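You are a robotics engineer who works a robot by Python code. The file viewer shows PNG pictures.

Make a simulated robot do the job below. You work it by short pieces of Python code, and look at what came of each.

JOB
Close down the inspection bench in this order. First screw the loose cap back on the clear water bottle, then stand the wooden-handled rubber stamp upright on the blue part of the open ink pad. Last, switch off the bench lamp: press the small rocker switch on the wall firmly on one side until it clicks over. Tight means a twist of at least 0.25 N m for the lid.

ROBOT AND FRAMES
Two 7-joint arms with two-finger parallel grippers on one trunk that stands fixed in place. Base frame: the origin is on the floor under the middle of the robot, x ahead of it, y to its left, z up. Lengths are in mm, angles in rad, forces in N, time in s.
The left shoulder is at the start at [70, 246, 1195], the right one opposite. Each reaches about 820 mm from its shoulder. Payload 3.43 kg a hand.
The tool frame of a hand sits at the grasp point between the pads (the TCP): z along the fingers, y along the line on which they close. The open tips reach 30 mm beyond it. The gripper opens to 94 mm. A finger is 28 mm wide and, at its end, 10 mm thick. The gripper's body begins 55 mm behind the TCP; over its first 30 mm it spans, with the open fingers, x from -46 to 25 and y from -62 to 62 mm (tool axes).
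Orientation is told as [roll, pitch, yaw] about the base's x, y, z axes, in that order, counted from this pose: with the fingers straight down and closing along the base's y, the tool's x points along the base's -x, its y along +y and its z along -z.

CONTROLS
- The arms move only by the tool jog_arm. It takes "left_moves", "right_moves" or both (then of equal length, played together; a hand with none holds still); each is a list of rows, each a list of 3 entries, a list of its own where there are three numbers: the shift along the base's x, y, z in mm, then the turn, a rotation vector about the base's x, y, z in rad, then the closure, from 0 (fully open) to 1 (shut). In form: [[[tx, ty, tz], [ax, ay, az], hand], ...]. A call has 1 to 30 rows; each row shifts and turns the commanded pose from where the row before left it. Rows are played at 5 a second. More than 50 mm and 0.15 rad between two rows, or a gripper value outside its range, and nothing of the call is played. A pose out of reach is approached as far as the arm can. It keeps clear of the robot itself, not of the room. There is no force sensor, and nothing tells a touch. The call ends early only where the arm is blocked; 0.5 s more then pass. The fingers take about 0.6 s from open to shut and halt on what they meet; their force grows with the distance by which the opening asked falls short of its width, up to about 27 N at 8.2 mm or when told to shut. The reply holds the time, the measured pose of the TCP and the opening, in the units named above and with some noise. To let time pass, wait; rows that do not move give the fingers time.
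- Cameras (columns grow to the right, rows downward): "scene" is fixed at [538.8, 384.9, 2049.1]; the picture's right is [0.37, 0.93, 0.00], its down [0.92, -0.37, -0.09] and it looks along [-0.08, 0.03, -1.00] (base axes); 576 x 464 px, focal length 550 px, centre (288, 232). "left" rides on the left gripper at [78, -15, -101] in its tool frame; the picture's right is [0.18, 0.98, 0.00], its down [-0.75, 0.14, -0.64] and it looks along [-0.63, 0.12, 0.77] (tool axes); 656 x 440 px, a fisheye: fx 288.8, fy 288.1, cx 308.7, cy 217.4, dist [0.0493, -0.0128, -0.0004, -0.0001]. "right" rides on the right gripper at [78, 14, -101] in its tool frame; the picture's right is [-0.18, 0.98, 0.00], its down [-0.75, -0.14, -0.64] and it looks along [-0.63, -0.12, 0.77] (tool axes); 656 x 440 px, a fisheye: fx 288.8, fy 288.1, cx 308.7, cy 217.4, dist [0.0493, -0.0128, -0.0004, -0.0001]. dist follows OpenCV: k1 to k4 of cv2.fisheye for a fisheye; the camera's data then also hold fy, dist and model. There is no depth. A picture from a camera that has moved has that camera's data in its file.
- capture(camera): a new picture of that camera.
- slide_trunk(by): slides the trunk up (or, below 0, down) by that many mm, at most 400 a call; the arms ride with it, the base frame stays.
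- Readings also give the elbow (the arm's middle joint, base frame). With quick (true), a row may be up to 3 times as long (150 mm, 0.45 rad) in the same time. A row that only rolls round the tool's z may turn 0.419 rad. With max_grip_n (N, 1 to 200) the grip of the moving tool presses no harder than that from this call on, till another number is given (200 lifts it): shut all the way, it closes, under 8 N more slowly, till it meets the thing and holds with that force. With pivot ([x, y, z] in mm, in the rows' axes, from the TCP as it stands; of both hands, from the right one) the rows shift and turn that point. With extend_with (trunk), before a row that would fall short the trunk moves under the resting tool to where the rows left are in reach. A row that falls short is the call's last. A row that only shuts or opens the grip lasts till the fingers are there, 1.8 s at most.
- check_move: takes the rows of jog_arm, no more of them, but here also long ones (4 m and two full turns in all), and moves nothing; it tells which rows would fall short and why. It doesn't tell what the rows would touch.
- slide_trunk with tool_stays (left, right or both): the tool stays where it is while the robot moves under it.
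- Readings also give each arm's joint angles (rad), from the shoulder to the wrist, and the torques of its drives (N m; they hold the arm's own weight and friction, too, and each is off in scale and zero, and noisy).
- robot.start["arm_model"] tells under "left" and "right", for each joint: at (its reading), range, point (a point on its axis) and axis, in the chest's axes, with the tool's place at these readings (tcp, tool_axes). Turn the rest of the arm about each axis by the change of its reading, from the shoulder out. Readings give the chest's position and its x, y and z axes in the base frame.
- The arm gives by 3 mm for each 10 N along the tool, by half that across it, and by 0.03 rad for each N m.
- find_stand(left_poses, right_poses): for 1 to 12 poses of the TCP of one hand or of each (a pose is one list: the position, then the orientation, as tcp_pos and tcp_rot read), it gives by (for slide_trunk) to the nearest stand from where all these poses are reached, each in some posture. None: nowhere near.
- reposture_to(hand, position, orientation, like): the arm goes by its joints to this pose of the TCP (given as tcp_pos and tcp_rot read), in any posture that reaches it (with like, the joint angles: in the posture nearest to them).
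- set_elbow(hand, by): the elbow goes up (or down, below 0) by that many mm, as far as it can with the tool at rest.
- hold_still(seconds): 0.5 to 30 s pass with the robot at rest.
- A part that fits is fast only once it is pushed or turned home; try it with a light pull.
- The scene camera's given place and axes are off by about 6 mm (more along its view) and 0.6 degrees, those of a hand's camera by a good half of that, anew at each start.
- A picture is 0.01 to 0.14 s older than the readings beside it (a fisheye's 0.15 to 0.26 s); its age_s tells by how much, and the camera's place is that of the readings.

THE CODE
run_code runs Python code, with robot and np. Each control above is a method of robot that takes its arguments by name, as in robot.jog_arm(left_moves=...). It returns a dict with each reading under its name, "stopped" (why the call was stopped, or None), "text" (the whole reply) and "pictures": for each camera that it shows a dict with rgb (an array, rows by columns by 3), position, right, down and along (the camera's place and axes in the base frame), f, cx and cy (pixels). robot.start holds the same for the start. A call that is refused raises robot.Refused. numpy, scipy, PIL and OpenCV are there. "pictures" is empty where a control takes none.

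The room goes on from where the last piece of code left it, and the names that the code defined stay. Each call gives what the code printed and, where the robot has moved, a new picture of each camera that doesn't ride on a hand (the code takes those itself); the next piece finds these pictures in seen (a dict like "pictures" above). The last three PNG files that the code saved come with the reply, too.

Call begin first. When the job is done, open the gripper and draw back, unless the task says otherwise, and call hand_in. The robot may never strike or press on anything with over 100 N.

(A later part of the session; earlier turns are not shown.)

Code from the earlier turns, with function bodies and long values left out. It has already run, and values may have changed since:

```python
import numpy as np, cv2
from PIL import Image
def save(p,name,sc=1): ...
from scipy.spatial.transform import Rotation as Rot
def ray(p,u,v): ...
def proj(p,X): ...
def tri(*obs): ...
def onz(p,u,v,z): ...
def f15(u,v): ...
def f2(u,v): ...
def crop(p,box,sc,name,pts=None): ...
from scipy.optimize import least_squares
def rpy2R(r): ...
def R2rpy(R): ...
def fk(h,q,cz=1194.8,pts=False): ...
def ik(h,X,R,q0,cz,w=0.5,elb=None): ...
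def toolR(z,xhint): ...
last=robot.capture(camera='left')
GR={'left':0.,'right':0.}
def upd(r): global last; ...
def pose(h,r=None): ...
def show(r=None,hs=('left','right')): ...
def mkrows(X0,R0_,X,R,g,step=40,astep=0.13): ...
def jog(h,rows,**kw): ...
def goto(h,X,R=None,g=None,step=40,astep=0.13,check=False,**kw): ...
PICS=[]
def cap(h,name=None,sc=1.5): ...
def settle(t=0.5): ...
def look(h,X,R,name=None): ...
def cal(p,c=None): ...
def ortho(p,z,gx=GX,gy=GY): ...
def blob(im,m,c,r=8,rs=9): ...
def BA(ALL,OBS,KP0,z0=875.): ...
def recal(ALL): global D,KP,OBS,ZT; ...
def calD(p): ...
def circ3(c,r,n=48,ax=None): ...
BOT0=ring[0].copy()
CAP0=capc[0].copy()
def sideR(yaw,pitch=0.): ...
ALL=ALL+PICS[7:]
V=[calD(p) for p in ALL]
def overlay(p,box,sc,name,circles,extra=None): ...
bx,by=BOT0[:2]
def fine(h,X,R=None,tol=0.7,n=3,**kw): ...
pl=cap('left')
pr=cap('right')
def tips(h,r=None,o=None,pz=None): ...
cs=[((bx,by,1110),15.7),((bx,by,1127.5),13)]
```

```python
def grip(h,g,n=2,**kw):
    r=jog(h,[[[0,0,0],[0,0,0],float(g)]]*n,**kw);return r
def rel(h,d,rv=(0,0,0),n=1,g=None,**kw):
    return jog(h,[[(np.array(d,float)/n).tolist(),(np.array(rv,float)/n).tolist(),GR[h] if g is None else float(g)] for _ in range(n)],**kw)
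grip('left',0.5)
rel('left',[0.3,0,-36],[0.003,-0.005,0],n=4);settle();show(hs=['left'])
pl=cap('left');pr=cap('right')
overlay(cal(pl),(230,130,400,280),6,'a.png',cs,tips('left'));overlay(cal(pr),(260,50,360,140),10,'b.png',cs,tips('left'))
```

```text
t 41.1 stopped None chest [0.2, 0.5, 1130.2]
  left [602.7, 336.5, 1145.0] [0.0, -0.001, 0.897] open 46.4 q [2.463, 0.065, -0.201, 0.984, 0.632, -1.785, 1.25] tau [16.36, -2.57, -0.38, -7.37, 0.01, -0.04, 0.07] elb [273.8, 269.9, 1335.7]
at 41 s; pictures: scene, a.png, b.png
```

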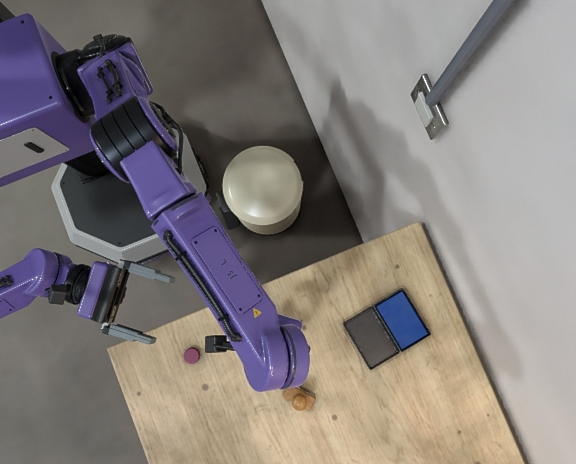

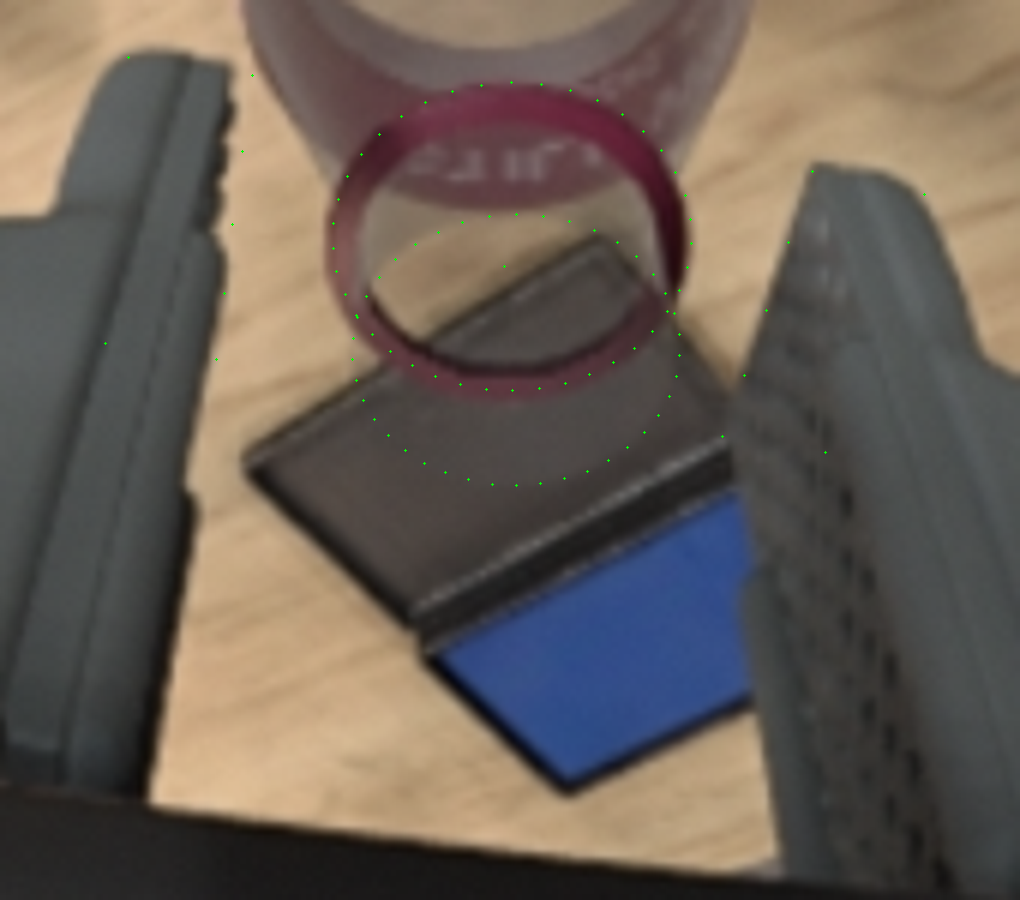

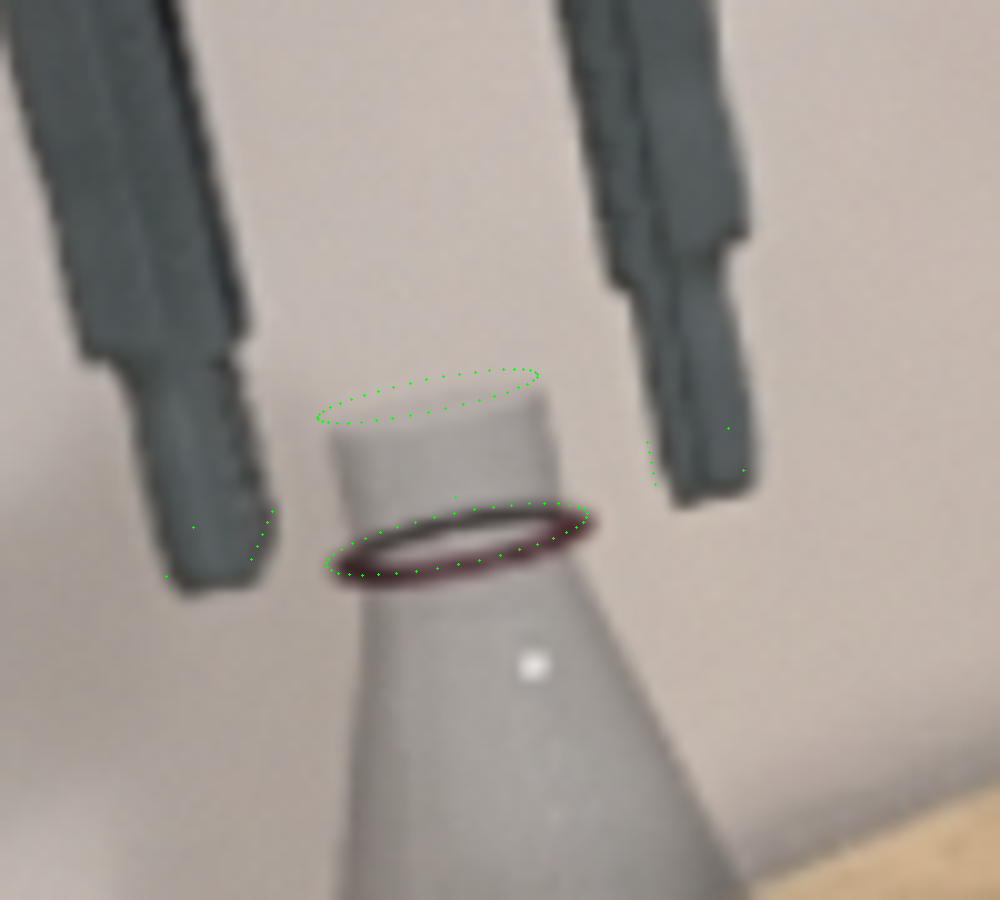

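```python
rel('left',[-0.4,0.4,0])
grip('left',1.0,n=2,max_grip_n=18);settle();show(hs=['left']);PG=pose('left')
pr0=cap('right')
rel('left',[0,0,10],n=3);settle();show(hs=['left'])
pr=cap('right')
Image.fromarray(np.hstack([pr0['rgb'][30:290,250:390],pr['rgb'][30:290,250:390]])).resize((1120,1040),Image.BICUBIC).save('a.png')
```

```text
t 43.3 stopped None chest [0.1, 0.5, 1130.2]
  left [602.7, 337.0, 1144.7] [0.0, 0.001, 0.9] open 25.4 q [2.461, 0.066, -0.201, 0.981, 0.634, -1.787, 1.253] tau [16.04, -2.17, -0.47, -7.08, 0.0, 0.02, 0.06] elb [273.8, 269.9, 1335.7]
t 44.9 stopped None chest [0.4, 0.6, 1130.2]
  left [603.8, 337.8, 1156.2] [0.002, 0.001, 0.9] open 25.4 q [2.464, 0.068, -0.197, 0.955, 0.646, -1.827, 1.276] tau [16.7, -2.3, -0.46, -7.69, -0.04, 0.03, 0.05] elb [273.9, 268.6, 1335.2]
at 45 s; pictures: scene, a.png
```

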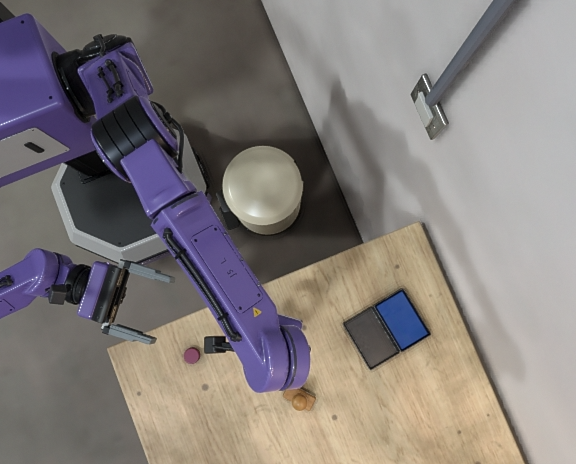

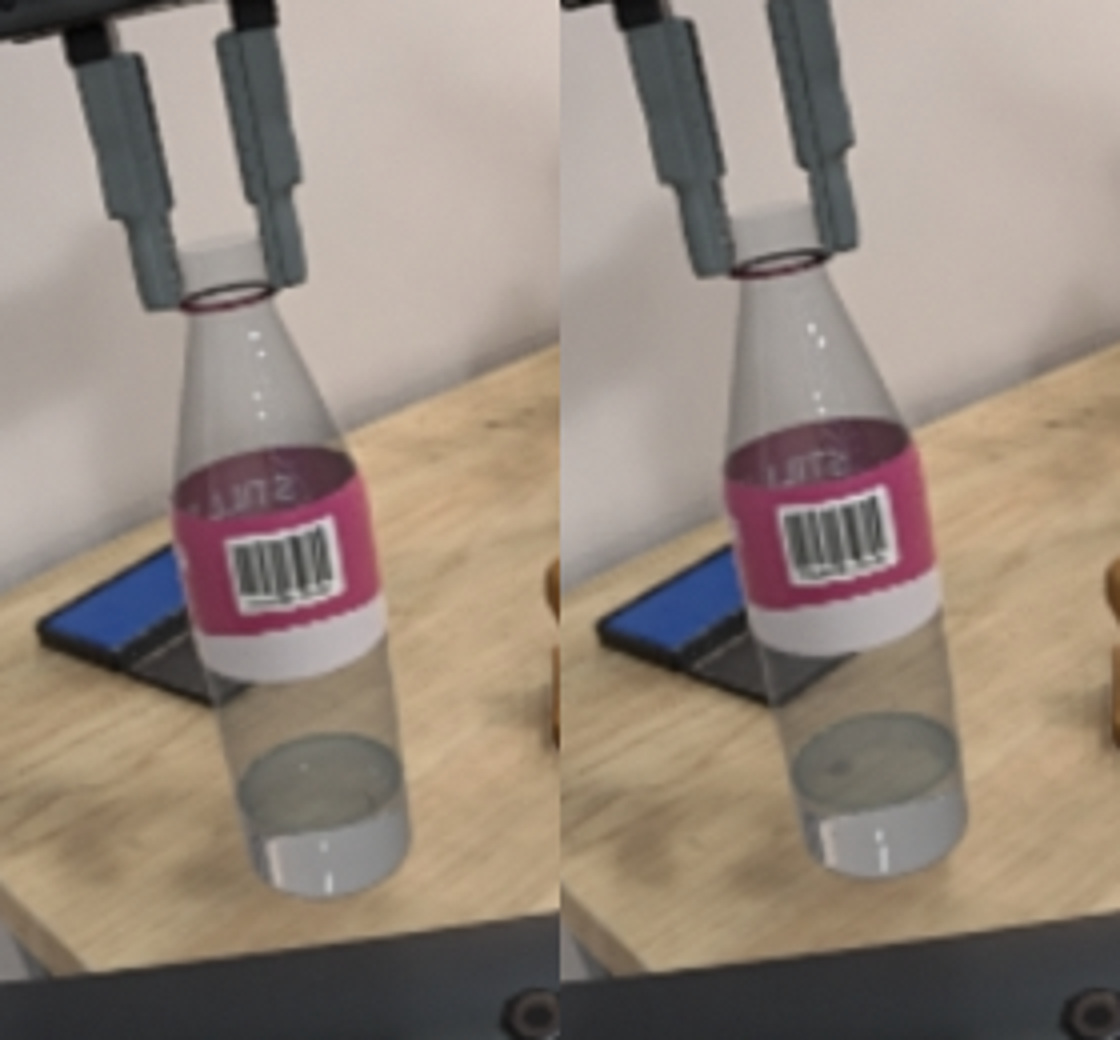

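```python
BT=np.array([572.,284.])
goto('left',[BT[0],BT[1],1156],PG[1],step=7);settle();show(hs=['left'])
X,_=pose('left');goto('left',[BT[0],BT[1],1147],PG[1],step=2.5);settle();show(hs=['left'])
X,_=pose('left');rel('left',[0,0,1144.2-X[2]],n=3);settle();show(hs=['left'])
pr=cap('right','a.png')
```

```text
t 47.7 stopped None chest [0.3, 0.5, 1130.2]
  left [571.4, 283.2, 1156.5] [0.002, 0.001, 0.9] open 25.4 q [2.621, -0.038, -0.162, 1.21, 0.637, -1.71, 1.285] tau [15.1, -0.16, -1.07, -7.5, -0.02, 0.03, 0.07] elb [242.2, 241.1, 1367.8]
t 49.4 stopped None chest [0.4, 0.5, 1130.2]
  left [571.8, 284.8, 1145.9] [-0.007, -0.002, 0.901] open 25.4 q [2.621, -0.04, -0.166, 1.244, 0.621, -1.656, 1.253] tau [15.28, -0.71, -0.9, -7.63, -0.01, 0.0, 0.07] elb [242.2, 241.1, 1367.8]
t 50.7 stopped None chest [-0.1, 0.4, 1130.2]
  left [572.7, 283.6, 1145.8] [-0.008, -0.004, 0.9] open 25.4 q [2.623, -0.042, -0.166, 1.248, 0.62, -1.653, 1.253] tau [13.6, -0.89, -0.83, -6.19, 0.14, 0.03, 0.06] elb [237.9, 238.9, 1365.1]
at 51 s; pictures: scene, a.png
```

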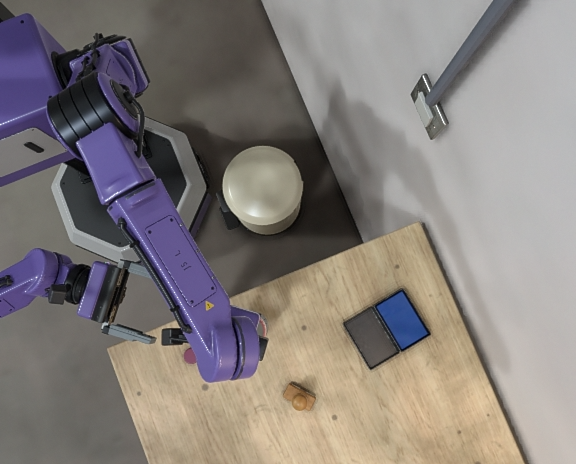

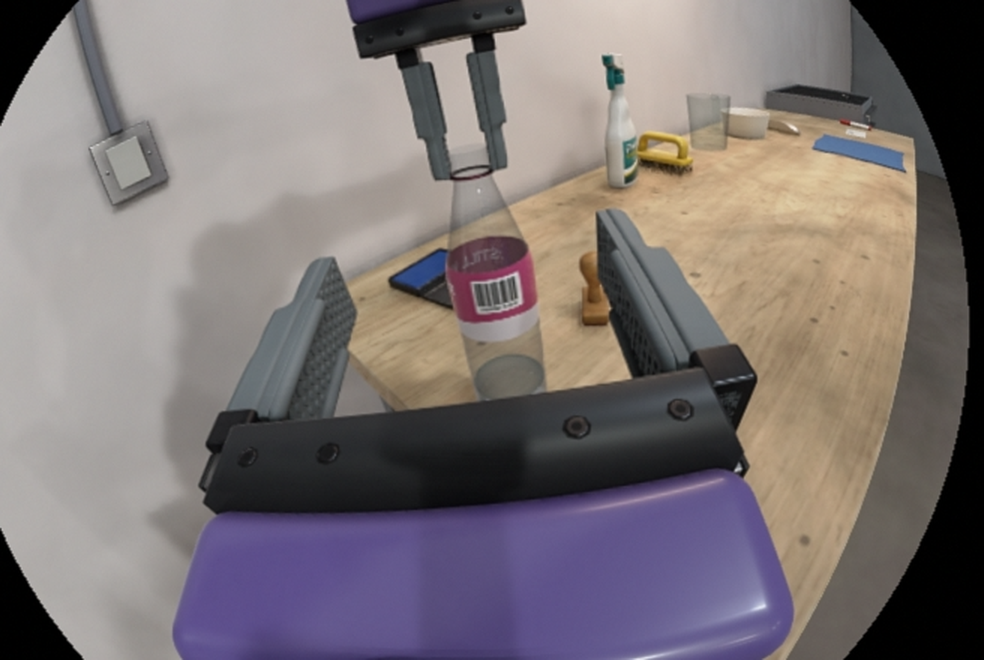

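```python
for g in [0.72,0.66,0.5]: grip('left',g,n=1)
settle();rel('left',[0,0,45],n=3);settle();show(hs=['left'])
pl=cap('left');pr=cap('right')
cs=[((BT[0],BT[1],1110),15.7),((BT[0],BT[1],1127.5),13)]
overlay(cal(pl),(240,80,400,240),5,'a.png',cs,tips('left'));overlay(cal(pr),(260,50,380,280),4,'b.png',cs+[((BT[0],BT[1],995),31.5)],tips('left'))
print(goto('right',[380,20,1060],sideR(0.8,0.1),check=True))
```

```text
t 55.5 stopped None chest [0.2, 0.5, 1130.2]
  left [570.4, 283.2, 1188.6] [-0.007, 0.001, 0.902] open 46.8 q [2.634, -0.021, -0.152, 1.127, 0.672, -1.824, 1.346] tau [14.31, -0.37, -0.69, -7.04, 0.01, 0.06, 0.06] elb [236.2, 246.9, 1368.4]
right hand would fall short: row 5 (row 5: joint 4 at its end (1 is at the shoulder); short by 31.0 mm and 0.035 rad; the last pose is in reach with the trunk moved by 100.0 mm; with extend_with the robot looks for a place from which the rows are in reach)
at 55 s; pictures: scene, a.png, b.png
```

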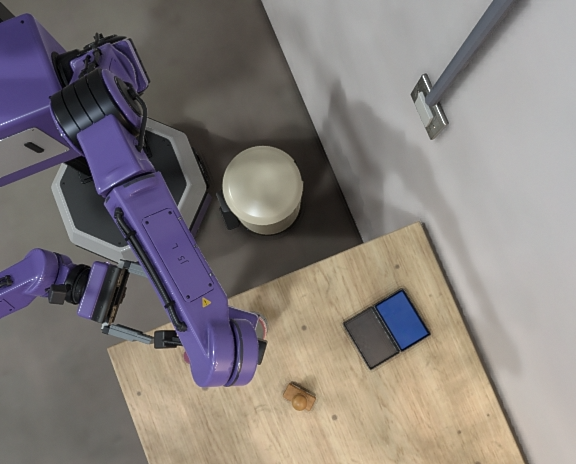

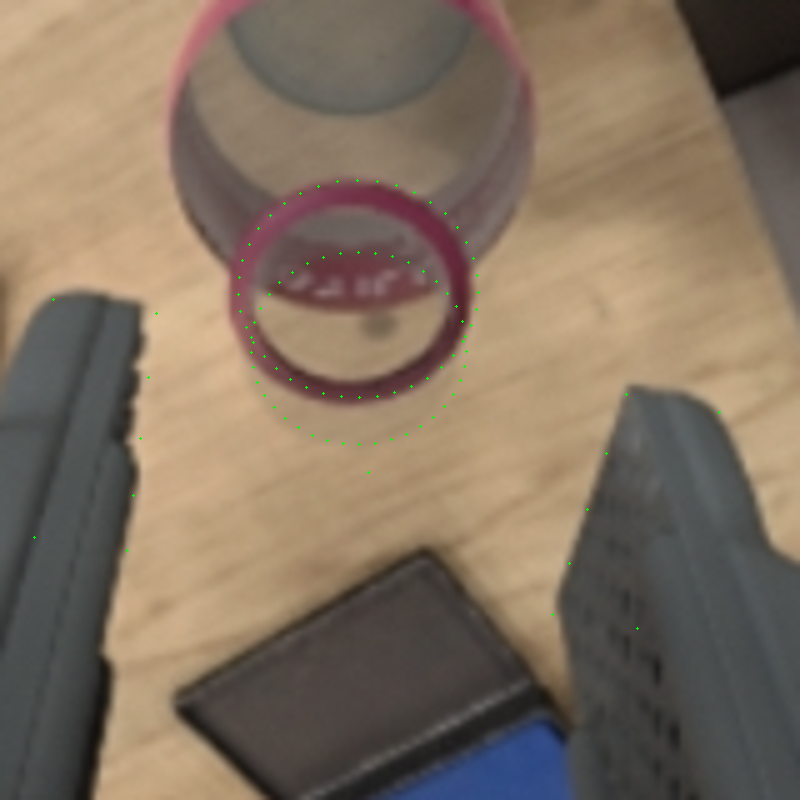

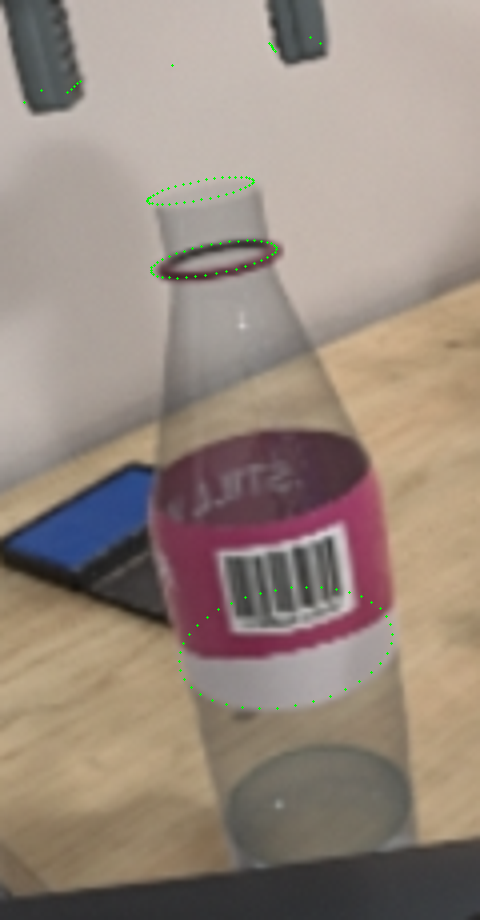

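```python
BT=np.array([572.8,283.3])
look('right',[455,-20,1010],sideR(0.7,0.0),'a.png')
rel('left',[0,0,15])
print(goto('left',[CAP0[0],CAP0[1],1200],[0,0,1.57],check=True))
goto('left',[CAP0[0],CAP0[1],1200],[0,0,1.57],g=0.35);show(hs=['left'])
print(goto('left',[CAP0[0],CAP0[1],935],[0,0,1.57],check=True))
goto('left',[CAP0[0],CAP0[1],1040],[0,0,1.57],step=30);settle();show(hs=['left'])
cap('left','b.png');cap('right','c.png')
```

```text
t 57.7 stopped None chest [0.2, 0.4, 1130.2]
  right [454.7, -23.1, 1008.6] [-1.05, 1.565, 2.799] open 94.0 q [1.438, 0.955, 1.246, 2.393, -0.85, 0.953, 1.639] tau [11.67, -0.49, 8.52, 4.15, -0.52, 0.0, -0.23] elb [255.4, -466.4, 1094.1]
every row is in reach
t 60.2 stopped None chest [0.2, 0.4, 1130.3]
  left [580.0, 149.2, 1198.3] [0.002, -0.001, 1.573] open 60.5 q [2.573, -0.22, -0.045, 0.977, 0.84, -1.939, 2.288] tau [15.24, 3.53, -1.37, -6.98, -0.08, 0.11, 0.09] elb [248.7, 181.8, 1352.8]
every row is in reach
t 62.5 stopped None chest [0.0, -0.7, 1131.5]
  left [578.9, 148.5, 1041.5] [0.002, 0.001, 1.573] open 60.5 q [2.503, -0.194, 0.065, 1.34, 0.511, -1.358, 2.072] tau [15.51, 2.47, -1.06, -6.96, 0.0, 0.03, 0.02] elb [264.3, 188.4, 1344.7]
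at 63 s; pictures: scene, a.png, b.png, c.png
```

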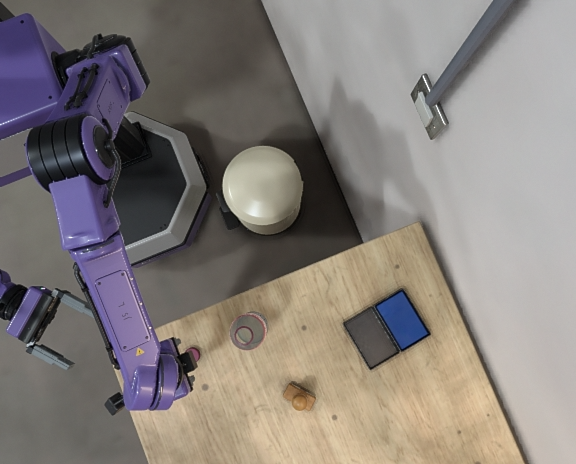

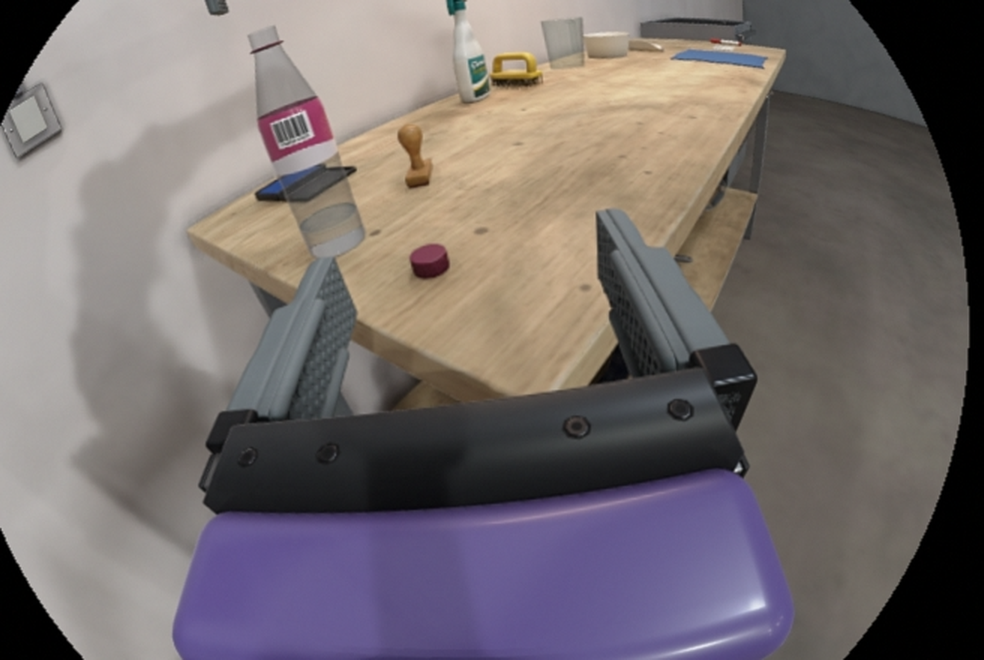

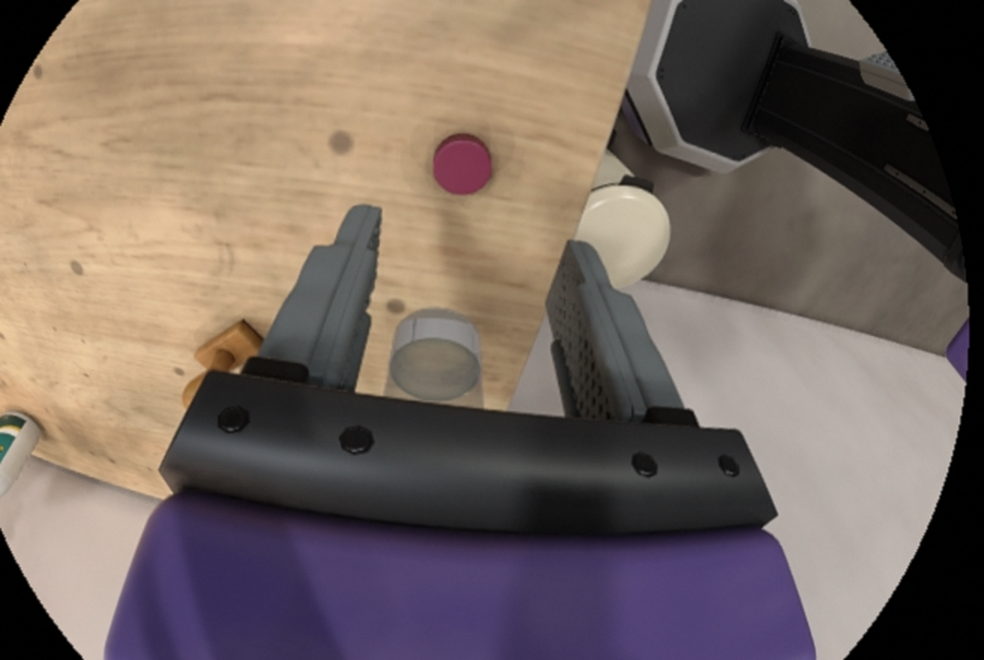

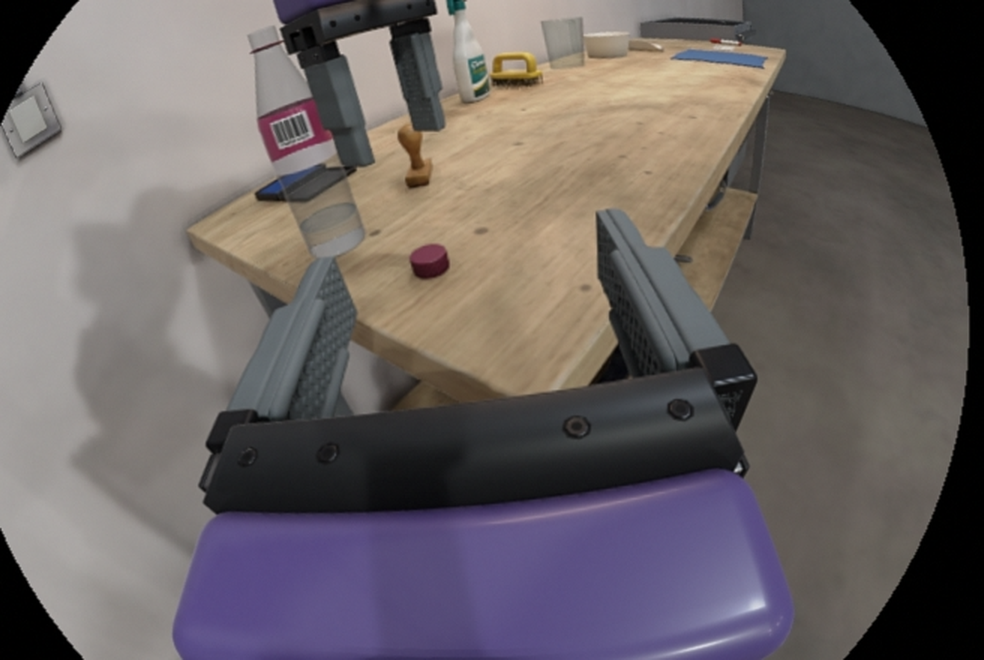

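```python
pA=PICS[-2];pB=PICS[-1]
goto('left',[CAP0[0],CAP0[1],962],[0,0,1.57],step=25);settle();show(hs=['left'])
pl=cap('left');pr=cap('right')
def magcontour(p,c,rad,thr=None,up=4):
    x0,y0=int(c[0]-rad),int(c[1]-rad);x0=max(x0,0);y0=max(y0,0)
    sub=p['rgb'][y0:y0+2*rad,x0:x0+2*rad].astype(np.float32)
    sub=cv2.resize(sub,None,fx=up,fy=up,interpolation=cv2.INTER_CUBIC)
    g=sub[...,1]
    m0=((sub[...,0]-g)/(sub[...,0]+10)>0.35).astype(np.uint8)
    n,lab,st,ce=cv2.connectedComponentsWithStats(m0);k=1+st[1:,4].argmax();m0=(lab==k).astype(np.uint8)
    near=cv2.dilate(m0,np.ones((4*up+1,4*up+1)));out=cv2.dilate(m0,np.ones((7*up+1,7*up+1)))-near
    t=(np.median(g[m0>0])+np.median(g[out>0]))/2
    m=((g<t)&(near>0)|(cv2.erode(m0,np.ones((2*up+1,2*up+1)))>0)).astype(np.uint8)
    cn=max(cv2.findContours(m,cv2.RETR_EXTERNAL,cv2.CHAIN_APPROX_NONE)[0],key=len)[:,0].astype(float)
    return (cn+.5)/up-.5+[x0,y0]
TH=np.linspace(0,2*np.pi,36,endpoint=False);DIRS=np.c_[np.cos(TH),np.sin(TH)]
def supp(P): return (P@DIRS.T).max(0)
vs=[cal(q) for q in (pA,pB,pl,pr)]
cn=[magcontour(v,proj(v,CAP0-[0,0,7]),45) for v in vs]
def model(x): return np.vstack([circ3([x[0],x[1],x[2]],x[4],90),circ3([x[0],x[1],x[3]],x[4],90)])
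r=least_squares(lambda x:np.concatenate([supp(proj(v,model(x)))-supp(c) for v,c in zip(vs,cn)]),[CAP0[0],CAP0[1],913,899,15],loss='soft_l1');print(r.x,np.sqrt((r.fun**2).mean()))
cx_=r.x
for v,c in zip(vs,cn):
    rr=least_squares(lambda x:supp(proj(v,model([x[0],x[1],*cx_[2:]])))-supp(c),cx_[:2]);print(rr.x,np.sqrt((rr.fun**2).mean()))
cs=[((*cx_[:2],cx_[2]),cx_[4]),((*cx_[:2],cx_[3]),cx_[4])]
overlay(vs[2],(230,110,400,250),6,'a.png',cs,tips('left'));overlay(vs[3],(230,110,340,200),9,'b.png',cs,tips('left'))
```

```text
t 64.4 stopped None chest [0.0, -0.7, 1131.5]
  left [578.3, 150.4, 962.4] [0.0, 0.001, 1.561] open 60.5 q [2.379, -0.216, 0.047, 1.391, 0.461, -1.143, 1.974] tau [16.6, 2.81, -1.14, -6.09, 0.01, 0.02, 0.05] elb [284.6, 183.8, 1315.0]
[579.466 149.968 910.953 897.112  16.431] 0.6038771893995983
[579.172 149.86 ] 0.3232441772967784
[579.485 149.53 ] 0.338041562816014
[579.66  150.358] 0.8715151223923723
[579.462 149.573] 0.34208807745720243
at 64 s; pictures: scene, a.png, b.png
```

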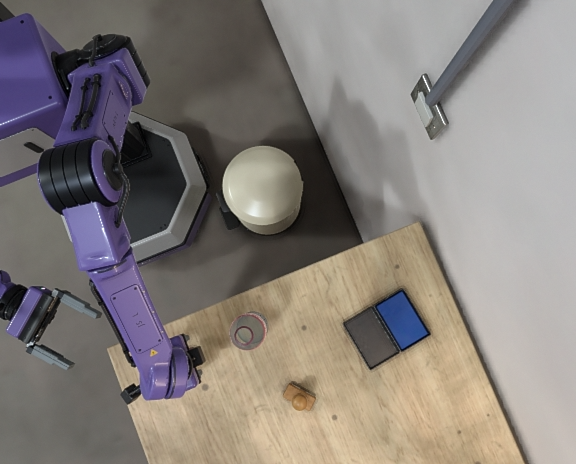

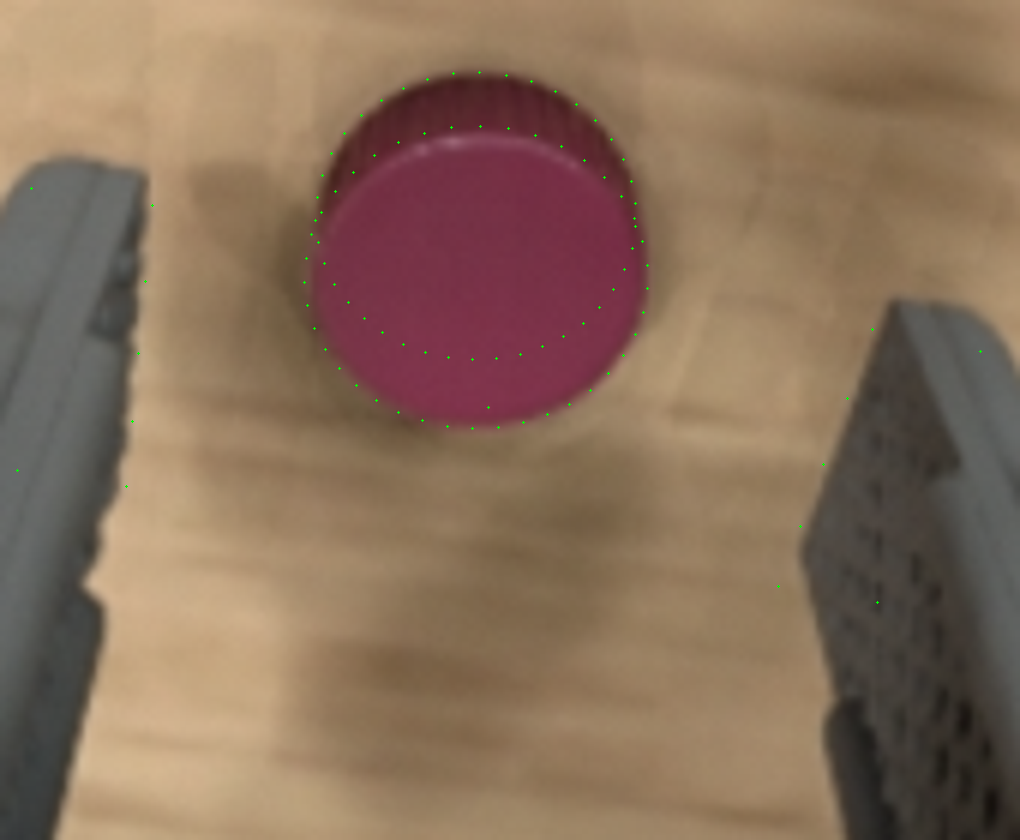

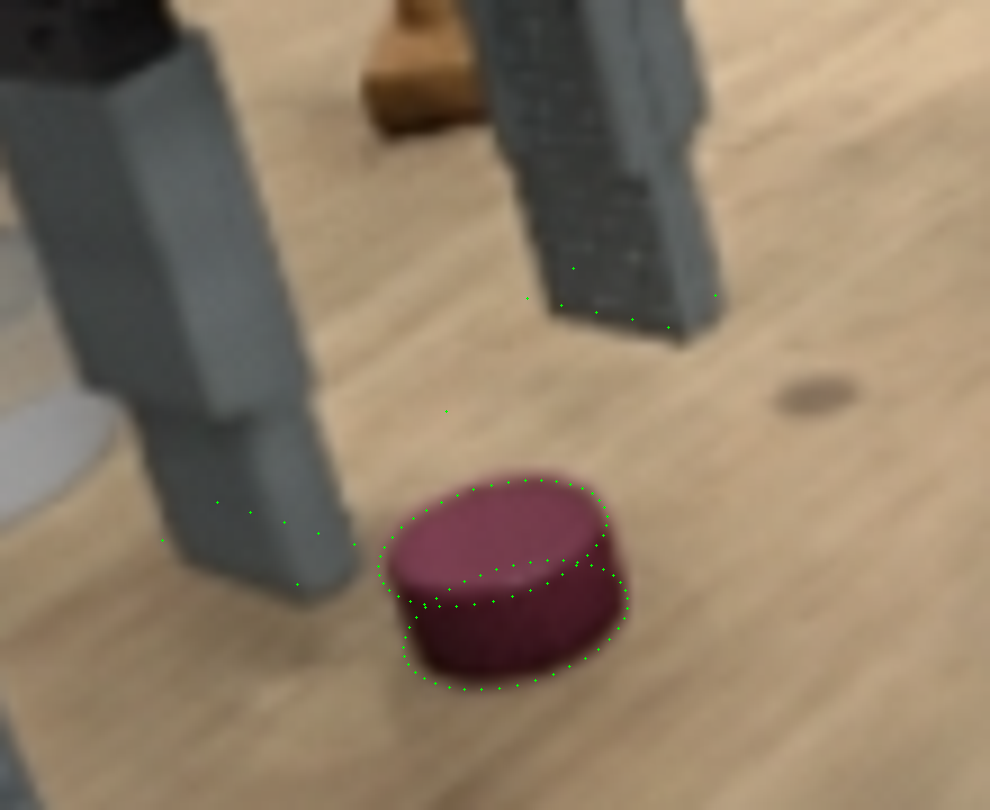

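```python
def camM(p):
    M=np.array([p['right'],p['down'],p['along']]).T;u,_,vt=np.linalg.svd(M);return u@vt
MT={}
for h in ['left','right']:
    T=[];Q=[]
    for p in PICS:
        if p['cam']!=h: continue
        X,Rr=p['tcp'];T.append(Rr.T@(p['position']-X));Q.append(Rr.T@camM(p))
    T=np.array(T);print(h,T.mean(0),T.std(0));print(T[-6:])
    MT[h]=(T.mean(0),Rot.from_matrix(np.array(Q)).mean().as_matrix())
    print(MT[h][1].T)
def toolfromcam(p):
    t,Q=MT[p['cam']];Rr=camM(p)@Q.T;return p['position']-Rr@t,Rr
print(toolfromcam(pl)[0],R2rpy(toolfromcam(pl)[1]),pl['tcp'][0])
def incam(p):
    # camera in tool frame (calibrated)
    t,Q=MT[p['cam']];q=dict(p);q['position']=t.copy();q['right'],q['down'],q['along']=Q.T
    return cal(q)
ic=incam(pl)
I=(np.zeros(3),np.eye(3))
crop(pl,(230,110,400,250),6,'a.png',proj(ic,tips('left',o=60.5,pz=I)))
crop(PICS[0],(180,110,450,240),5,'b.png',proj(ic,tips('left',o=94,pz=I)))
```

```text
left [  78.071  -14.509 -100.271] [0.932 0.754 0.771]
[[  76.354  -14.525 -101.144]
 [  79.348  -14.671 -100.103]
 [  77.564  -15.56  -100.078]
 [  77.573  -15.407 -100.417]
 [  77.729  -12.828 -100.548]
 [  79.863  -14.482 -100.52 ]]
[[ 0.184  0.983  0.   ]
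 [-0.754  0.141 -0.641]
 [-0.631  0.118  0.767]]
right [  75.809   14.604 -102.932] [0.856 0.638 1.009]
[[  75.027   14.943 -103.901]
 [  75.143   14.798 -103.868]
 [  75.244   14.895 -103.843]
 [  75.571   13.238 -102.777]
 [  75.724   13.541 -102.767]
 [  75.797   13.739 -102.619]]
[[-0.184  0.983 -0.   ]
 [-0.753 -0.141 -0.642]
 [-0.631 -0.118  0.767]]
[578.293 148.604 962.642] [-0.002  0.001  1.563] [578.3 150.4 962.4]
at 64 s; pictures: a.png, b.png
```

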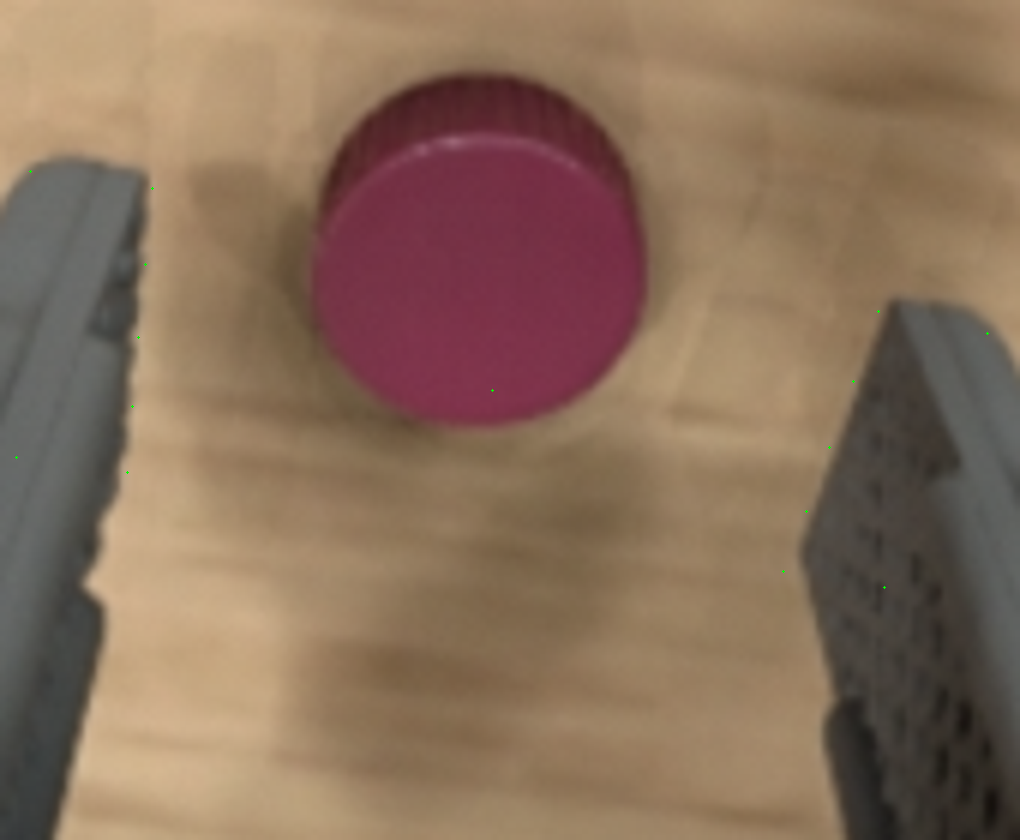

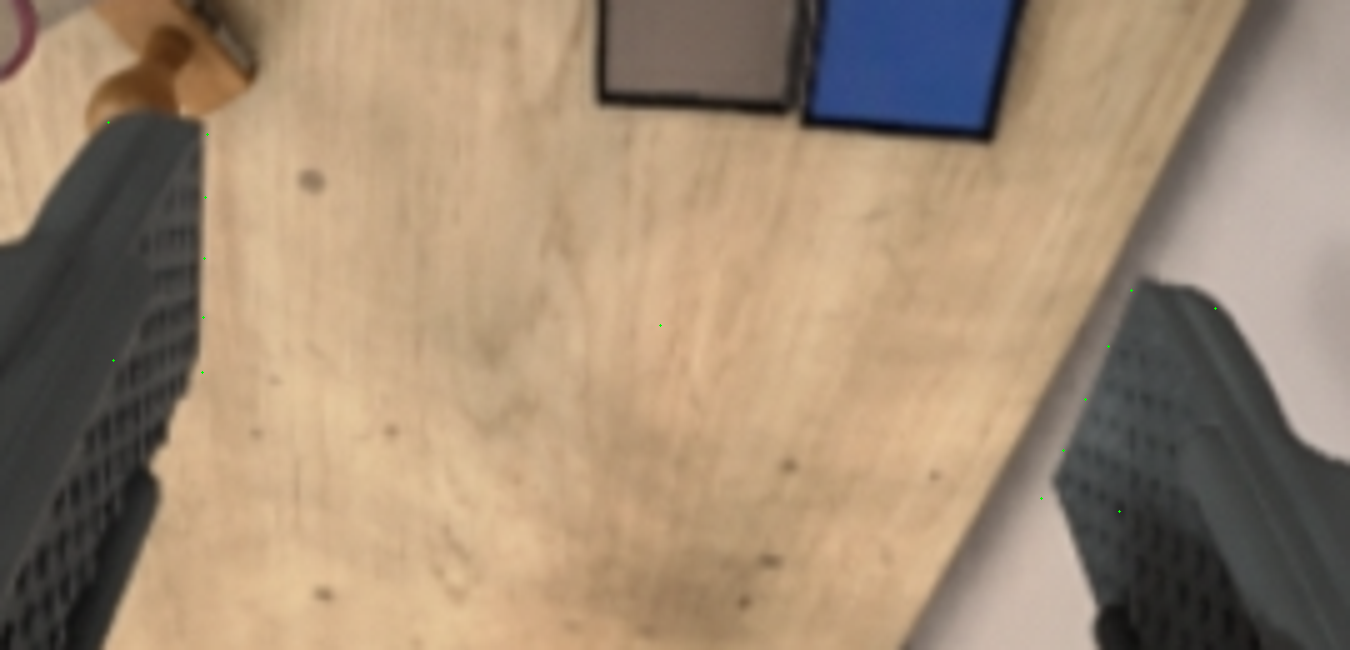

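```python
def tp(h):
    p=cap(h);return toolfromcam(p)
def servo(h,X,R,tol=0.5,n=4,step=10,gain=1.0,verbose=True):
    R=np.array(R,float)
    if R.shape==(3,): R=rpy2R(R)
    for i in range(n):
        X0,R0_=tp(h);d=np.array(X)-X0;rv=Rot.from_matrix(R@R0_.T).as_rotvec()
        if np.linalg.norm(d)<tol and np.linalg.norm(rv)<0.004: break
        k=max(1,int(np.ceil(max(np.linalg.norm(d)/step,np.linalg.norm(rv)/0.12))))
        rel(h,d*(1 if i==0 else gain),rv*(1 if i==0 else gain),n=k);settle()
    X0,R0_=tp(h)
    if verbose: print('servo',h,X0,R2rpy(R0_),'err',X0-X,'read',last[h+'_tcp_pos'],'tau',last[h+'_joint torques'])
    return X0,R0_
def tips(h,o=None,pz=None):
    X,Rr=pz or pose(h);o=(o or last[h+'_opening'])/2+0.6
    P=[[x,sg*o,32] for x in(-14,-7,0,7,14) for sg in(-1,1)]+[[0,0,32]]
    return X+np.array(P)@Rr.T
grip('left',0.5)
servo('left',[579.6,150.1,940],[0,0,1.57],n=2)
T=servo('left',[579.6,150.1,932.2],[0,0,1.57],step=4,gain=0.7)
pl=cap('left');pr=cap('right')
overlay(cal(pl),(230,130,400,270),6,'a.png',cs,tips('left',pz=T));overlay(cal(pr),(230,110,340,200),9,'b.png',cs,tips('left',pz=T))
```

```text
servo left [579.601 150.169 939.94 ] [ 0.    -0.     1.572] err [ 0.001  0.069 -0.06 ] read [580.3, 149.9, 938.9] tau [16.15, 2.48, -1.22, -6.11, 0.0, 0.02, 0.07]
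servo left [580.206 149.974 931.609] [-0.001  0.     1.563] err [ 0.606 -0.126 -0.591] read [581.3, 151.7, 931.7] tau [16.48, 2.57, -1.04, -6.07, -0.02, 0.03, 0.04]
at 73 s; pictures: scene, a.png, b.png
```

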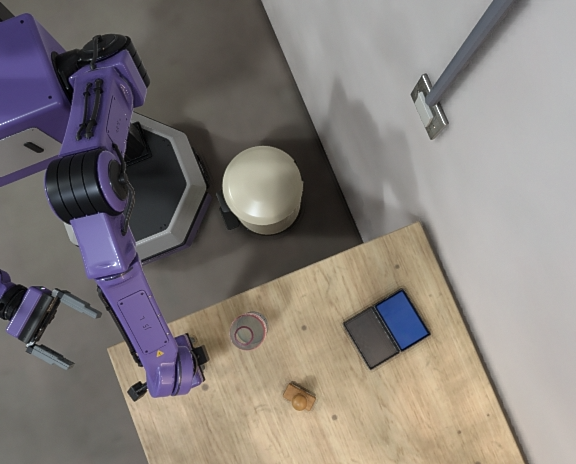

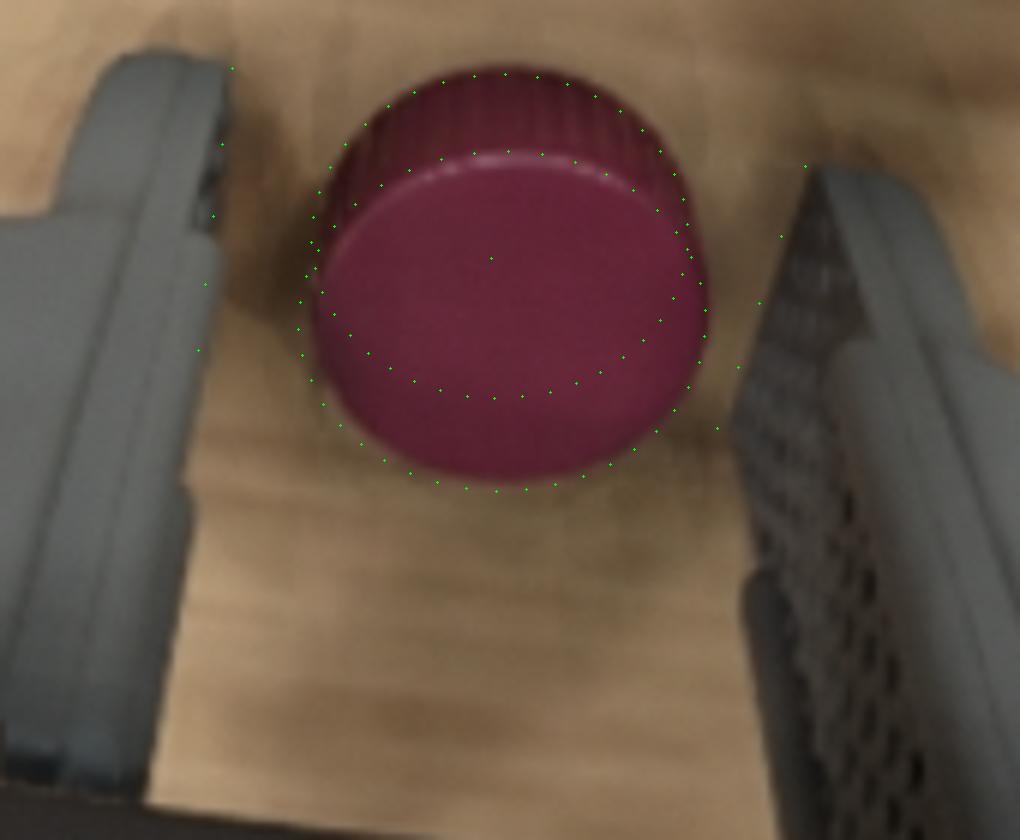

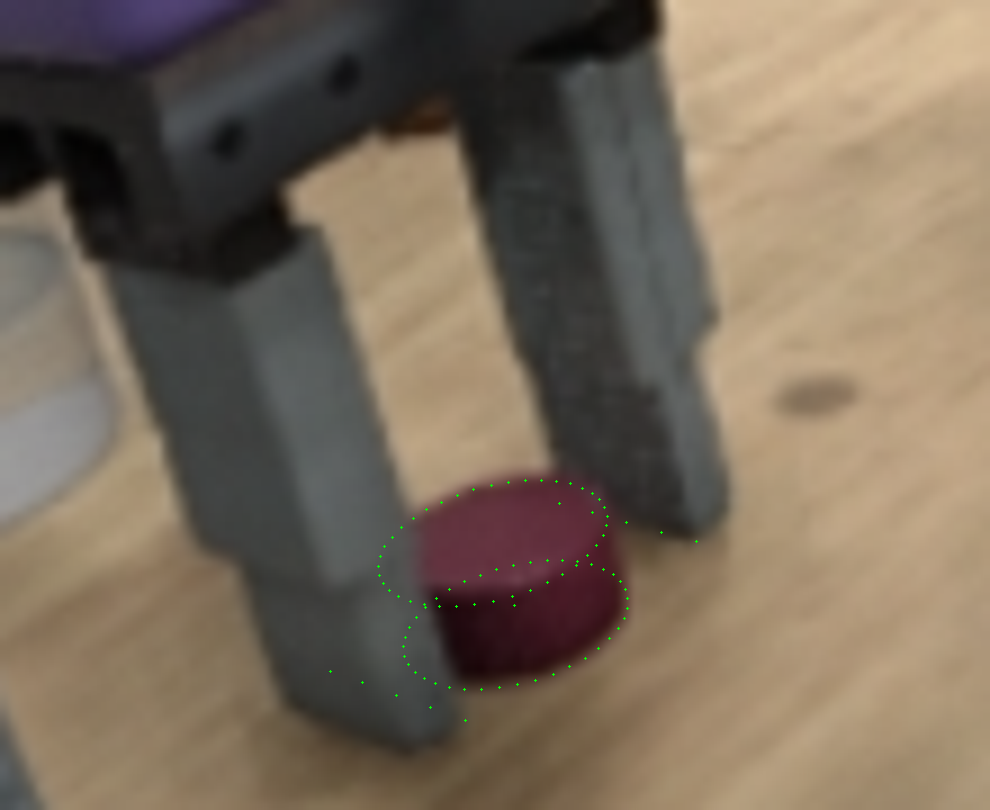

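```python
grip('left',0.62,n=1)
grip('left',1.0,n=2,max_grip_n=20);settle();show(hs=['left'])
grip('left',1.0,n=2,max_grip_n=200);settle();show(hs=['left']);TG=tp('left')
rel('left',[0,0,60],n=4);settle();show(hs=['left'])
pl=cap('left');pr=cap('right');T=toolfromcam(pl)
ic=incam(pl)
capT=lambda x,r=16.0,z0=20,z1=34: np.vstack([circ3([x[0],x[1],z0],r,60),circ3([x[0],x[1],z1],r,60)])
crop(pl,(250,130,380,250),8,'a.png',proj(ic,np.vstack([capT([0,0]),tips('left',pz=I)])))
c=proj(cal(pr),T[0]+T[1]@[0,0,27]).astype(int)
crop(pr,(c[0]-50,c[1]-45,c[0]+50,c[1]+35),10,'b.png',proj(cal(pr),T[0]+capT([0,0])@T[1].T))
```

```text
t 75.1 stopped None chest [0.1, -0.7, 1131.5]
  left [581.4, 151.6, 931.2] [0.001, 0.0, 1.563] open 30.8 q [2.313, -0.22, 0.035, 1.381, 0.447, -1.079, 1.946] tau [16.43, 2.31, -1.22, -5.92, 0.0, 0.08, 0.04] elb [296.9, 180.8, 1298.8]
t 76.1 stopped None chest [0.0, -0.7, 1131.5]
  left [579.9, 151.0, 932.4] [0.001, 0.0, 1.563] open 30.8 q [2.316, -0.22, 0.035, 1.386, 0.445, -1.077, 1.944] tau [16.12, 2.4, -1.02, -6.03, -0.01, 0.05, 0.04] elb [296.9, 180.8, 1298.8]
t 77.9 stopped None chest [0.0, -0.7, 1131.5]
  left [579.0, 151.5, 992.6] [0.001, 0.0, 1.563] open 30.8 q [2.428, -0.206, 0.049, 1.372, 0.482, -1.227, 2.002] tau [15.7, 2.77, -1.15, -6.56, -0.01, 0.06, 0.07] elb [278.0, 185.9, 1324.7]
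at 78 s; pictures: scene, a.png, b.png
```

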